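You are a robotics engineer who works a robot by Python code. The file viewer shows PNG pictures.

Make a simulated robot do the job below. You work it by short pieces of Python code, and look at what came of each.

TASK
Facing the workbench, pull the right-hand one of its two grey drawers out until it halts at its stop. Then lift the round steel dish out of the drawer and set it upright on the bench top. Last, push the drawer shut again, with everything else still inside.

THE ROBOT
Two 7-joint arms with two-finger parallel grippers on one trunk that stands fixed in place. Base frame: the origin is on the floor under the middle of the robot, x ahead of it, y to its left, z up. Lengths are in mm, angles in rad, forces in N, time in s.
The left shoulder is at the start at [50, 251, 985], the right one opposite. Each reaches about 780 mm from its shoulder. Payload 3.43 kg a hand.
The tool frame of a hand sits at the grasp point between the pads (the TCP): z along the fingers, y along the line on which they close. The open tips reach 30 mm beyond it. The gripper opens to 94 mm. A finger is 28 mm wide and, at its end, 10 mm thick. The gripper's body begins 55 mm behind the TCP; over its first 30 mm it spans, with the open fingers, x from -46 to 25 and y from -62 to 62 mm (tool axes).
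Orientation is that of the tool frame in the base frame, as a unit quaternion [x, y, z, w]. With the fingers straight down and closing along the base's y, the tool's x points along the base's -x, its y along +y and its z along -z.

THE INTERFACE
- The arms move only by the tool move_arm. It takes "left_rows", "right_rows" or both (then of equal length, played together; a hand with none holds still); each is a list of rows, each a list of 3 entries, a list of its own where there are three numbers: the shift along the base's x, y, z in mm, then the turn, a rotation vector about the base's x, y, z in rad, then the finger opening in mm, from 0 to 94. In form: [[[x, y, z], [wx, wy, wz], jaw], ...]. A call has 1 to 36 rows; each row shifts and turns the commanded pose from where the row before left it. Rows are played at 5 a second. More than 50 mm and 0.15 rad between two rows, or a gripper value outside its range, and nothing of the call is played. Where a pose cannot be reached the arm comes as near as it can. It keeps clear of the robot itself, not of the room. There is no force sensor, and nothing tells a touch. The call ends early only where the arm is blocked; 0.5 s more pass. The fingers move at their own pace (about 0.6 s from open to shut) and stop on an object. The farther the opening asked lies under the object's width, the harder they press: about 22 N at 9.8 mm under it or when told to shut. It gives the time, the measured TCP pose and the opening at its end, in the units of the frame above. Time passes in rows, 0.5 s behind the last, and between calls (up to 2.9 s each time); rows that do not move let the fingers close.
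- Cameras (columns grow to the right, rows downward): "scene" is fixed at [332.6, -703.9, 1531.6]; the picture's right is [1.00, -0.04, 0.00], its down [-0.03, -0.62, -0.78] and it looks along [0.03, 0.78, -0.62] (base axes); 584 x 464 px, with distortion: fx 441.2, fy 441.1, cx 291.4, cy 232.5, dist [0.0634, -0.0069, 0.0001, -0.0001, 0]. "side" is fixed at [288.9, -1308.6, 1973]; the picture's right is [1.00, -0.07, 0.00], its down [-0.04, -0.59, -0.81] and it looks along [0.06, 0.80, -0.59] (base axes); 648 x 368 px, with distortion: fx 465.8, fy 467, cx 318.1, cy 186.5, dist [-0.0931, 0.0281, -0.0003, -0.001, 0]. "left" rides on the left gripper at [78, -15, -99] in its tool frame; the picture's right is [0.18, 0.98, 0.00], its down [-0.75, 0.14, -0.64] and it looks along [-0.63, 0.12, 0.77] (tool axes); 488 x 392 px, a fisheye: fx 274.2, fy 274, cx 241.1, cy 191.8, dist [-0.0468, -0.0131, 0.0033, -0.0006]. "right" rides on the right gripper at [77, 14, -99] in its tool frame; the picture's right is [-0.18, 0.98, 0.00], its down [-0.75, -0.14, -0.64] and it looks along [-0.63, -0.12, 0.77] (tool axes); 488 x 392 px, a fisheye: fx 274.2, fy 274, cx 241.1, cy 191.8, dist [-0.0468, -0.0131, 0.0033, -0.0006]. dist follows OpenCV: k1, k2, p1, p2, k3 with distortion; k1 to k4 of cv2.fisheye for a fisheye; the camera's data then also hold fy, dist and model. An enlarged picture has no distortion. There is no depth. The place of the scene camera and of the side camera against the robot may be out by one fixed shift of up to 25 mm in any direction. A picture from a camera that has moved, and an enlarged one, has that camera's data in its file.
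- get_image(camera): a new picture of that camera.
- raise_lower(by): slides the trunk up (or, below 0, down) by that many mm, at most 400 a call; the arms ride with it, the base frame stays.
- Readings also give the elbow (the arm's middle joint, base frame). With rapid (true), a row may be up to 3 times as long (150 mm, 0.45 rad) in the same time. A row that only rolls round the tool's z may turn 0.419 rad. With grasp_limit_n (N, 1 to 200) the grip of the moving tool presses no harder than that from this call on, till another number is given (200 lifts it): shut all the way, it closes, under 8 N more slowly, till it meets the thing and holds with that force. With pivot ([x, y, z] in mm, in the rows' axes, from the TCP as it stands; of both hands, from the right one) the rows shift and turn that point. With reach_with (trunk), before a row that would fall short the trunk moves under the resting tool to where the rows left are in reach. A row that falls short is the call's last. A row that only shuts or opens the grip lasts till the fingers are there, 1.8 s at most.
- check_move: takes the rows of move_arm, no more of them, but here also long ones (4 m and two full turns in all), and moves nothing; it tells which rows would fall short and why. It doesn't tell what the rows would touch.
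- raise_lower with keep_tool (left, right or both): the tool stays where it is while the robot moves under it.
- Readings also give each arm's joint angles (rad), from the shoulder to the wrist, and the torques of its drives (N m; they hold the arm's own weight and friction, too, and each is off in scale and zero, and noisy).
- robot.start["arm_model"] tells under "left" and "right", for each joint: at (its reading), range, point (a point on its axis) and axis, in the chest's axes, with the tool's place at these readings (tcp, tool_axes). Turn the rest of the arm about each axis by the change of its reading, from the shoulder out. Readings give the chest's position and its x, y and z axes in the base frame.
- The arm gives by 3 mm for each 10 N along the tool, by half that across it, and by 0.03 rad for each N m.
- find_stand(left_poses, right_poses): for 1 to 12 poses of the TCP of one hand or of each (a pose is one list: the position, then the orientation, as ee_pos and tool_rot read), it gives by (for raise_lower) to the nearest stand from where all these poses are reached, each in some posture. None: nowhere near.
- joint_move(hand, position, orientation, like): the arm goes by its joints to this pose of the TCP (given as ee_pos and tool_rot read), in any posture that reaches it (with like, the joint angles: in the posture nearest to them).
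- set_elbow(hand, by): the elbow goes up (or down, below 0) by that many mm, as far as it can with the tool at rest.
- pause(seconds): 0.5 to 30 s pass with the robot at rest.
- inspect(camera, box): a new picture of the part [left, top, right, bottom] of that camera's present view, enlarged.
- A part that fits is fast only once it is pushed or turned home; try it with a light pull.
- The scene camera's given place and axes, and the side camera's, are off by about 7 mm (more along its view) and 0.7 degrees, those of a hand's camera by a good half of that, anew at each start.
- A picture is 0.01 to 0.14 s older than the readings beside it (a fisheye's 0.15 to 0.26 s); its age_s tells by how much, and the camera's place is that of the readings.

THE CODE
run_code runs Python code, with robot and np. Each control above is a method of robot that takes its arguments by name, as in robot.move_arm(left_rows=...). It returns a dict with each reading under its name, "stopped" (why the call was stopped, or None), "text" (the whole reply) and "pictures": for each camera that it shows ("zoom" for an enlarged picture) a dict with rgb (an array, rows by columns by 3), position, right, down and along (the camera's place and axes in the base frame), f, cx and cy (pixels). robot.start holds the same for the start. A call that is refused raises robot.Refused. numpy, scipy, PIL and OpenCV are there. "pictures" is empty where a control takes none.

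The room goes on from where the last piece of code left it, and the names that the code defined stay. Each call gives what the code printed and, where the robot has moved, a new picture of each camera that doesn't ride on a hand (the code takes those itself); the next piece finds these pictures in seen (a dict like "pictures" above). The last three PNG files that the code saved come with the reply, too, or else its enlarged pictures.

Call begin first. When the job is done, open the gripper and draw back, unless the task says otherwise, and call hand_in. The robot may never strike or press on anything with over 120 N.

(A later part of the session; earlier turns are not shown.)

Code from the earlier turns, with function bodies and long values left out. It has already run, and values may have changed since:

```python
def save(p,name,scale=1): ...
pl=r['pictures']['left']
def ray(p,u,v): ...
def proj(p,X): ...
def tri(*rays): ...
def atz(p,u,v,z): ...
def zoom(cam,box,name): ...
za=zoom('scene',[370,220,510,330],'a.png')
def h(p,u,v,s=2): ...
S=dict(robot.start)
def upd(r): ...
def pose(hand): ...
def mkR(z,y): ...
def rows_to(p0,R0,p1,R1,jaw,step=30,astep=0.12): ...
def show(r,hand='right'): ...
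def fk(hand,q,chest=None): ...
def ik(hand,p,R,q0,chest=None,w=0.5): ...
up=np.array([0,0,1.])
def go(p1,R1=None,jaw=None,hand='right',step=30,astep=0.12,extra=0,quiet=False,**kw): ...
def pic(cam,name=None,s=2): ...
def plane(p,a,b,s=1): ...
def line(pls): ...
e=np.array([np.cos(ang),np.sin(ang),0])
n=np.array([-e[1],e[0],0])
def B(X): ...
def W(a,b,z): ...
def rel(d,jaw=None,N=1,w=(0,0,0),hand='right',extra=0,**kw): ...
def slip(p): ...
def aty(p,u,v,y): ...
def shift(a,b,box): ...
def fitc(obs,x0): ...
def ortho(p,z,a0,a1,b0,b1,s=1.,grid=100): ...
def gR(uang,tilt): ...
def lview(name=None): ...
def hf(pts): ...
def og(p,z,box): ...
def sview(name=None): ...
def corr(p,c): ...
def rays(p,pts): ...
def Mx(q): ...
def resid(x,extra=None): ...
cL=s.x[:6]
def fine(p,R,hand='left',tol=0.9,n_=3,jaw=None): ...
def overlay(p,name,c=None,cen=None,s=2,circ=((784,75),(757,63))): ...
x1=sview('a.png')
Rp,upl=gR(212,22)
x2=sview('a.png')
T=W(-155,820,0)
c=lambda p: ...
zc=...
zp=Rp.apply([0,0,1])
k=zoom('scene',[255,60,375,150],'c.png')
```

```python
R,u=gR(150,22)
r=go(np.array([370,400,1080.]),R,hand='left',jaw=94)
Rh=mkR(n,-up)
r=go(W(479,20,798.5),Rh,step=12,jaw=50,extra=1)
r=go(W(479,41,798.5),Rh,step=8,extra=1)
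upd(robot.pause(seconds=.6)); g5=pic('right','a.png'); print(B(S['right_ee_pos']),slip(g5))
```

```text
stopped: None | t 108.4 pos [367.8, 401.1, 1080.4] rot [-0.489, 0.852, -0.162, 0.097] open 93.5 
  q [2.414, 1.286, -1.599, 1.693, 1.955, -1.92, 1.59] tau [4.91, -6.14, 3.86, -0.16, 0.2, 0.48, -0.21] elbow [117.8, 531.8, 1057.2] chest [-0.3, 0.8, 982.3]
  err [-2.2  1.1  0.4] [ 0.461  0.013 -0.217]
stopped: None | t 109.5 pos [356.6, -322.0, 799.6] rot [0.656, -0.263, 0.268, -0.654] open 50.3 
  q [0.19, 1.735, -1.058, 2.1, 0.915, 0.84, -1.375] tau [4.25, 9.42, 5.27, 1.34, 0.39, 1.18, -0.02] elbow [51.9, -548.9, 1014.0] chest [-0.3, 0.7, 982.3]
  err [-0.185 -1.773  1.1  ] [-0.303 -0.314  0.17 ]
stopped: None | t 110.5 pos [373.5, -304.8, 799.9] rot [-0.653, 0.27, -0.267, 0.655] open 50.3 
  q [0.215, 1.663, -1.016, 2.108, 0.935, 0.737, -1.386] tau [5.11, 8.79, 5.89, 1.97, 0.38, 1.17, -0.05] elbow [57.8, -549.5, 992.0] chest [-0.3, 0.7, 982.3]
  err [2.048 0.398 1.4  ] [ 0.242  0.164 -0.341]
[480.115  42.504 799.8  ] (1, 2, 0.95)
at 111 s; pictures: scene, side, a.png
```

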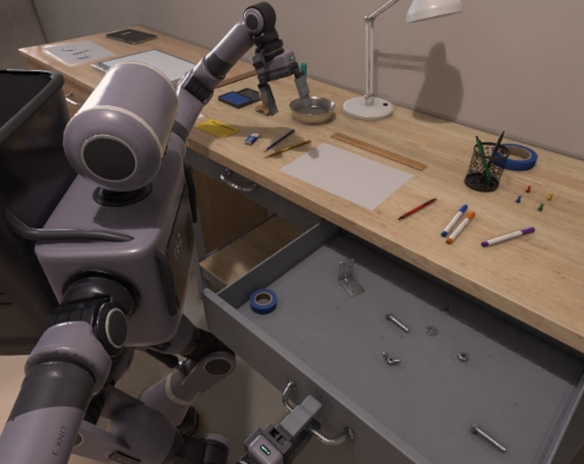

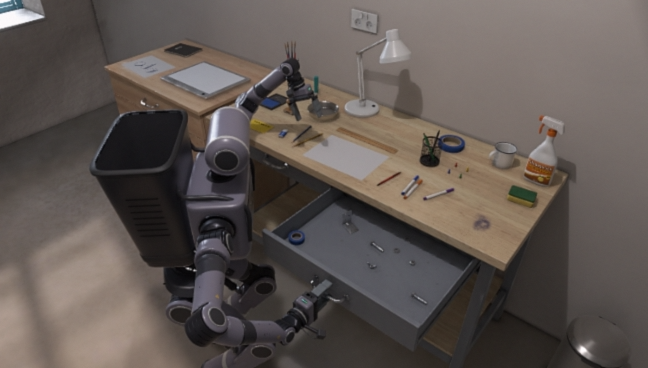

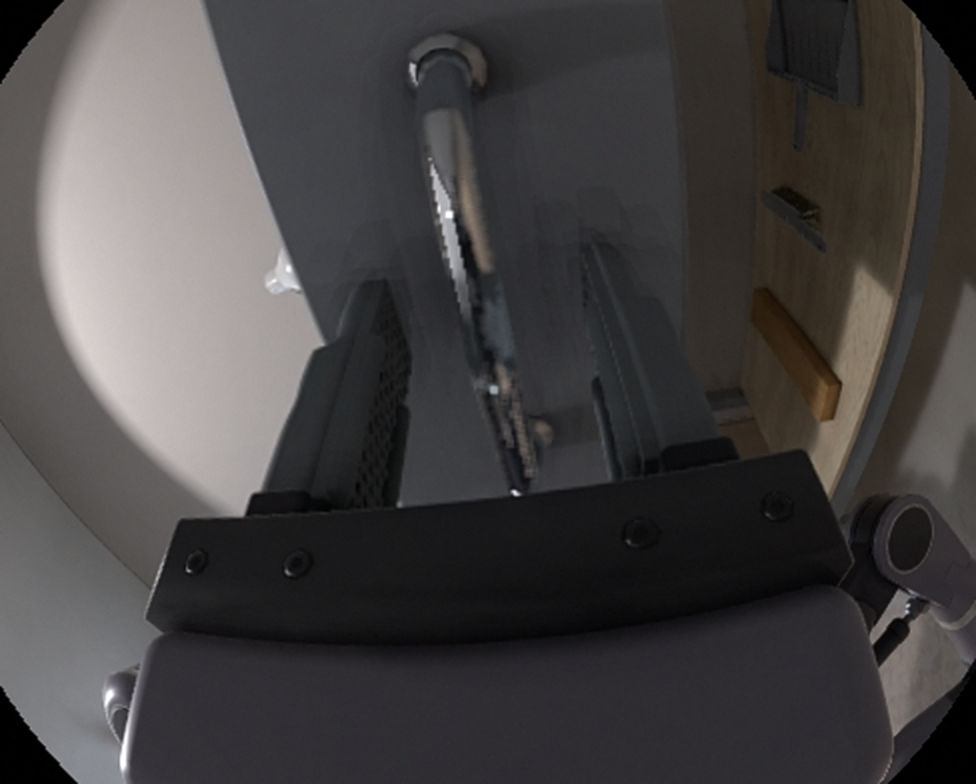

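```python
r=rel([0,0,-1],jaw=0,extra=3)
ax=n+e*0.0105
def push(D,N):
    w=np.sin(np.pi*(np.arange(N)+.5)/N)**0.7; w*=D/w.sum()
    r=upd(robot.move_arm(right_rows=[[(ax*d).tolist(),[0,0,0],0.] for d in w])); show(r); print('  B',B(r['right_ee_pos'])); return r
b0=B(S['right_ee_pos'])[1]
r=push(180,24)
m1=zoom('scene',[240,215,584,464],'a.png')
if not r['stopped']: r=push(200,26)
upd(robot.pause(seconds=.6)); g6=pic('right','b.png'); print(slip(g6),b0+380)
```

```text
stopped: None | t 112.3 pos [373.0, -304.0, 798.9] rot [-0.652, 0.271, -0.268, 0.655] open 15.8 
  q [0.213, 1.66, -1.018, 2.105, 0.934, 0.74, -1.388] tau [3.73, 8.62, 5.12, 1.22, 0.12, 0.54, -0.01] elbow [60.7, -547.0, 992.8] chest [-0.4, 0.8, 982.3]
  B [479.272  42.938 798.9  ]
stopped: None | t 117.4 pos [499.0, -179.8, 798.1] rot [-0.653, 0.27, -0.268, 0.655] open 15.8 
  q [0.552, 1.03, -0.956, 1.915, 0.813, 0.133, -1.353] tau [8.01, 1.85, 6.54, 3.9, 0.13, 0.99, 0.01] elbow [148.4, -496.5, 844.9] chest [-0.4, 0.4, 982.3]
  B [482.706 219.828 798.1  ]
a.png (462, 584, 3)
stopped: None | t 122.9 pos [638.7, -37.3, 799.1] rot [-0.652, 0.27, -0.268, 0.656] open 15.8 
  q [0.99, 0.424, -1.229, 1.251, 0.75, 0.101, -1.271] tau [12.89, -4.58, 5.77, 4.57, 0.1, 1.16, -0.01] elbow [285.4, -358.9, 832.6] chest [-0.4, 0.4, 982.3]
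  B [483.164 419.383 799.1  ]
(0, 3, 0.59) 422.93831041982946
at 123 s; pictures: scene, side, a.png, b.png
```

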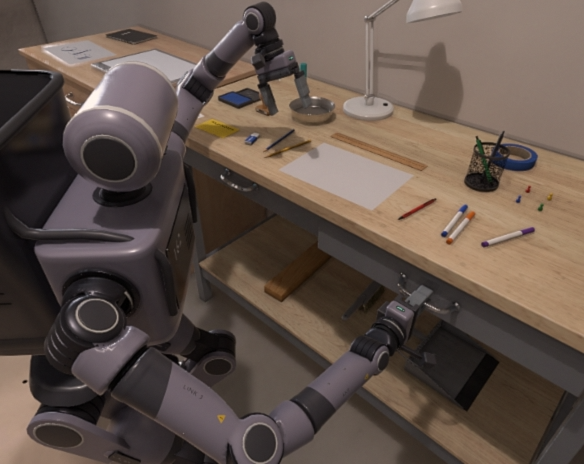

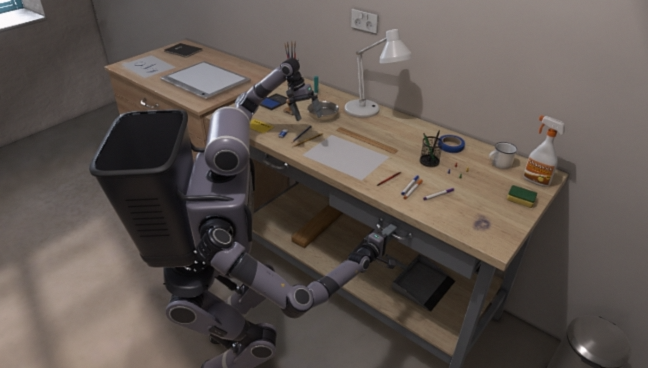

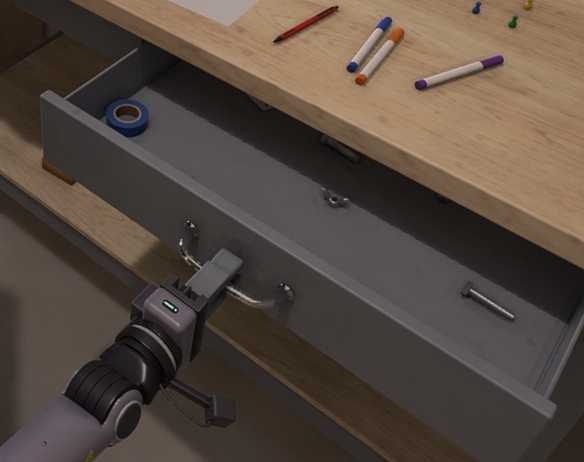

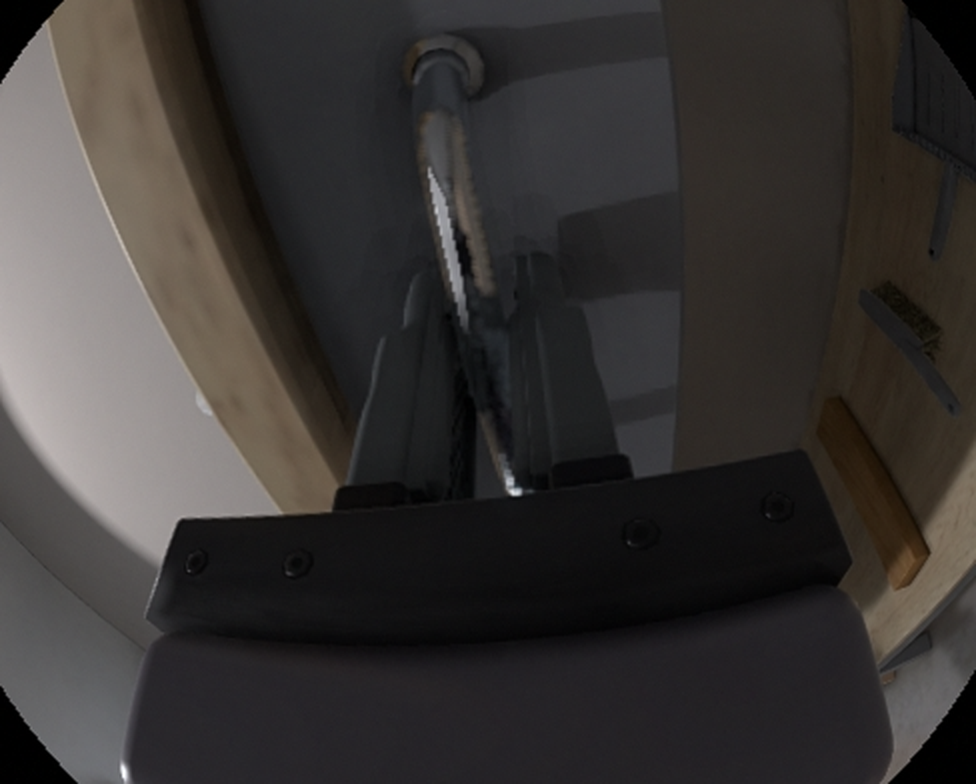

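```python
r=push(30,7); bc=b0+410
for i in range(5):
    bprev=B(S['right_ee_pos'])[1]
    r=rel(ax*4,N=2); bc+=4; b=B(r['right_ee_pos'])[1]; print('  lag',bc-b)
    if bc-b>7.5: break
zc1=zoom('scene',[370,220,510,330],'a.png')
print(shift(za,zc1,(340,280,440,370)))
```

```text
stopped: None | t 125.2 pos [664.0, -14.5, 798.0] rot [-0.652, 0.271, -0.268, 0.655] open 15.8 
  q [1.072, 0.314, -1.311, 1.075, 0.75, 0.159, -1.211] tau [13.06, -2.19, 5.95, 4.4, 0.03, 1.24, -0.06] elbow [303.0, -321.4, 849.0] chest [0.1, 0.8, 982.3]
  B [485.347 453.37  798.   ]
stopped: None | t 125.8 pos [665.2, -11.7, 797.7] rot [-0.653, 0.271, -0.269, 0.654] open 15.8 
  q [1.08, 0.302, -1.323, 1.054, 0.75, 0.166, -1.201] tau [13.22, -3.33, 5.43, 3.85, 0.06, 1.31, 0.05] elbow [307.8, -320.9, 851.3] chest [-0.3, 0.5, 982.4]
  B [484.25  456.212 797.7  ]
  lag 0.7260675354580712
stopped: None | t 126.4 pos [667.0, -11.0, 797.9] rot [-0.652, 0.271, -0.268, 0.656] open 15.8 
  q [1.089, 0.297, -1.337, 1.04, 0.75, 0.175, -1.189] tau [13.53, -4.95, 5.22, 2.78, 0.1, 0.86, 0.01] elbow [309.2, -318.3, 851.3] chest [-1.9, -1.0, 982.9]
  B [485.05 457.97 797.9 ]
  lag 2.967935108089648
stopped: None | t 126.9 pos [667.1, -11.0, 797.9] rot [-0.652, 0.27, -0.267, 0.656] open 15.8 
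  q [1.094, 0.297, -1.347, 1.037, 0.75, 0.18, -1.18] tau [15.27, -6.46, 6.53, 2.79, 0.18, 0.85, 0.02] elbow [311.5, -318.1, 849.7] chest [-2.3, -1.2, 982.8]
  B [485.121 458.04  797.9  ]
  lag 6.8980935795465825
stopped: None | t 127.5 pos [668.4, -8.3, 798.1] rot [-0.654, 0.269, -0.266, 0.655] open 15.8 
  q [1.11, 0.284, -1.368, 1.011, 0.749, 0.192, -1.161] tau [14.93, -6.36, 6.43, 2.59, 0.23, 0.53, -0.04] elbow [312.1, -317.4, 857.3] chest [-1.0, -0.5, 983.0]
  B [484.166 460.881 798.1  ]
  lag 8.057783327486163
a.png (462, 584, 3)
((-0.09478575788745047, -0.007961231517448653), 0.9389242570665147)
at 128 s; pictures: scene, side, a.png
```

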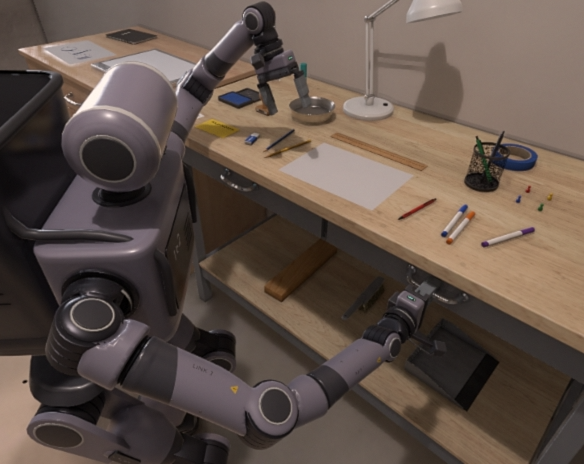

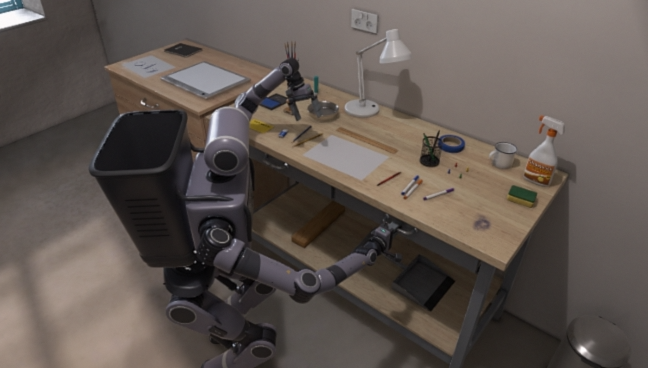

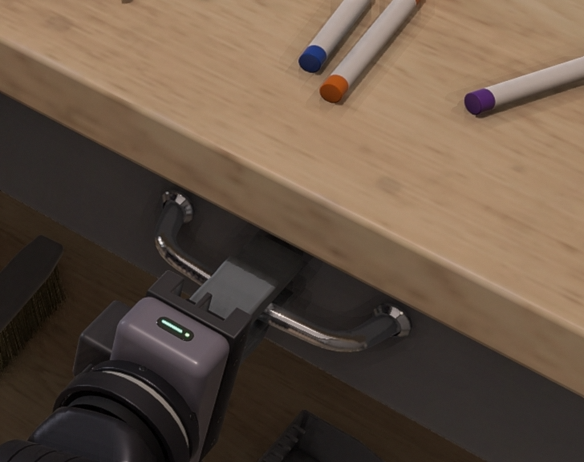

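```python
r=rel(-ax*4,N=1)
r=rel([0,0,0],jaw=50,extra=3)
r=rel(-ax*90,N=6)
r=rel(-ax*100+up*40,N=5,jaw=94)
upd(robot.pause(seconds=2))
zc2=zoom('scene',[370,220,510,330],'a.png'); print(shift(za,zc2,(140,170,440,370)))
k2=zoom('scene',[255,60,375,150],'b.png'); print(shift(k,k2,(200,180,400,330)))
f=pic('side')['rgb']; f0=robot.start['pictures']['side']['rgb']
save(np.vstack([f,np.clip(np.abs(f.astype(int)-f0)*3,0,255).astype(np.uint8)]),'c.png',1.5)
```

```text
stopped: None | t 128.0 pos [668.4, -8.3, 798.0] rot [-0.653, 0.27, -0.267, 0.656] open 15.8 
  q [1.101, 0.286, -1.353, 1.021, 0.749, 0.183, -1.173] tau [14.5, -5.79, 6.72, 3.08, 0.13, 0.97, -0.01] elbow [313.1, -317.5, 854.2] chest [-0.2, -1.5, 982.6]
  B [484.166 460.881 798.   ]
stopped: None | t 129.3 pos [670.8, -5.5, 799.1] rot [-0.653, 0.27, -0.267, 0.656] open 50.0 
  q [1.103, 0.274, -1.353, 1.009, 0.747, 0.185, -1.175] tau [14.21, -0.84, 7.12, 2.27, 0.17, 1.19, -0.01] elbow [315.1, -316.2, 855.1] chest [0.0, -1.1, 982.6]
  B [483.928 464.561 799.1  ]
stopped: None | t 131.0 pos [607.1, -66.9, 797.0] rot [-0.653, 0.27, -0.267, 0.656] open 50.0 
  q [0.88, 0.553, -1.133, 1.45, 0.707, 0.045, -1.276] tau [12.11, 1.0, 7.17, 3.43, 0.07, 1.28, 0.01] elbow [254.8, -391.8, 821.3] chest [0.1, -1.0, 982.6]
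  B [481.221 376.128 797.   ]
stopped: None | t 132.5 pos [533.5, -139.5, 840.3] rot [0.654, -0.271, 0.267, -0.654] open 93.9 
  q [0.696, 0.88, -0.942, 1.874, 0.71, -0.054, -1.225] tau [10.31, 2.32, 7.52, 2.78, 0.18, 1.29, -0.1] elbow [189.3, -468.1, 836.4] chest [0.0, -1.1, 982.6]
  B [479.251 272.765 840.3  ]
a.png (462, 584, 3)
((0.01644141961673995, 0.02695551622906578), 0.8597119177500407)
b.png (462, 584, 3)
((0.010832621301759104, 0.03163879870483299), 0.9031990590413411)
at 135 s; pictures: scene, side, a.png, b.png, c.png
```

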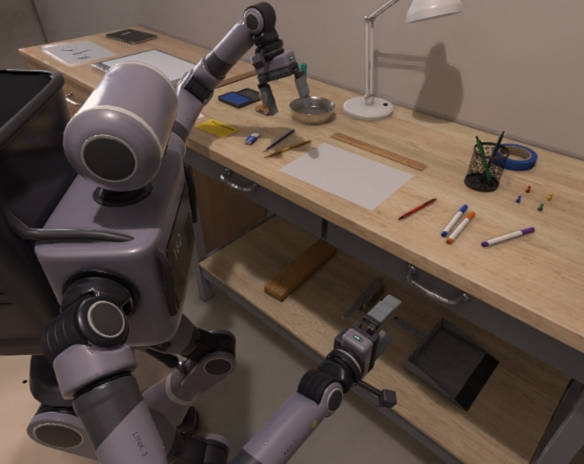

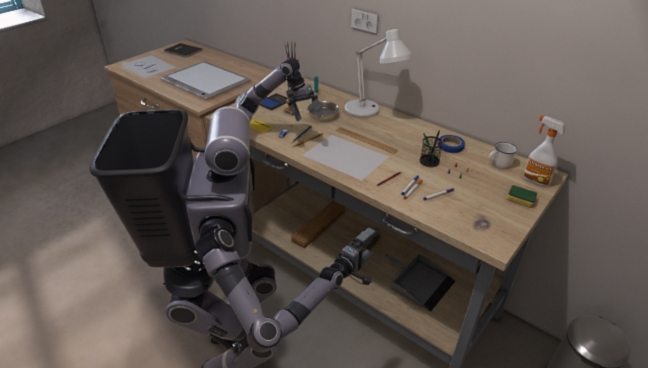

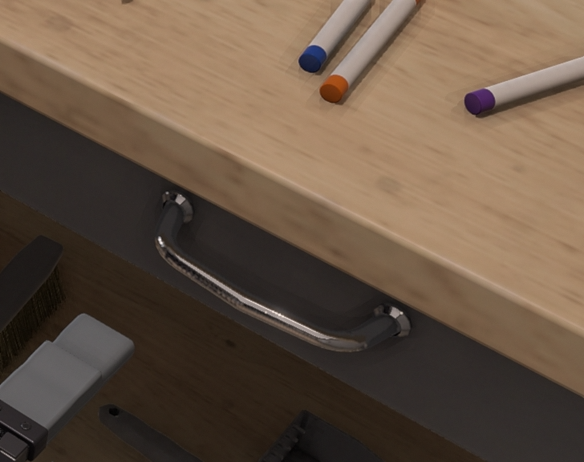

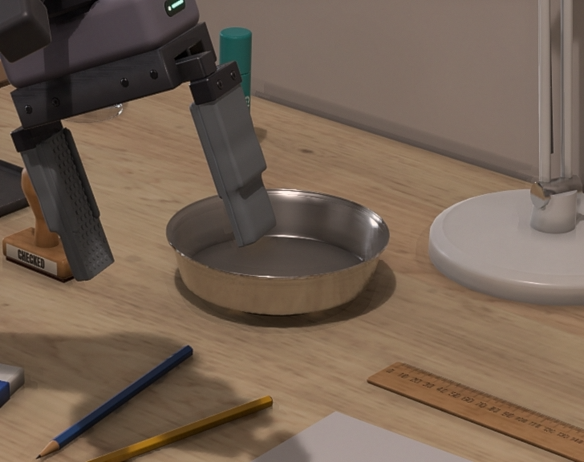

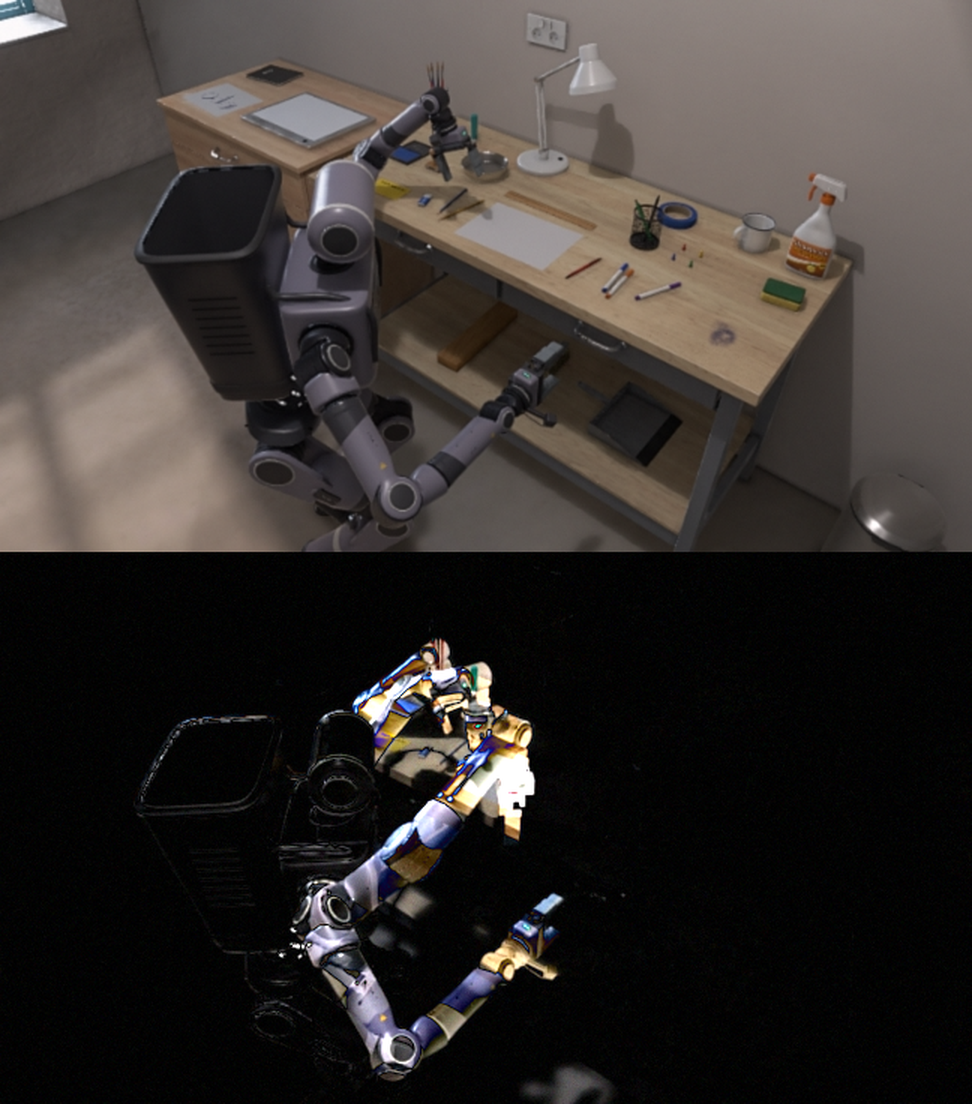

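Request:
hand_in()

```text
Handed in.
```

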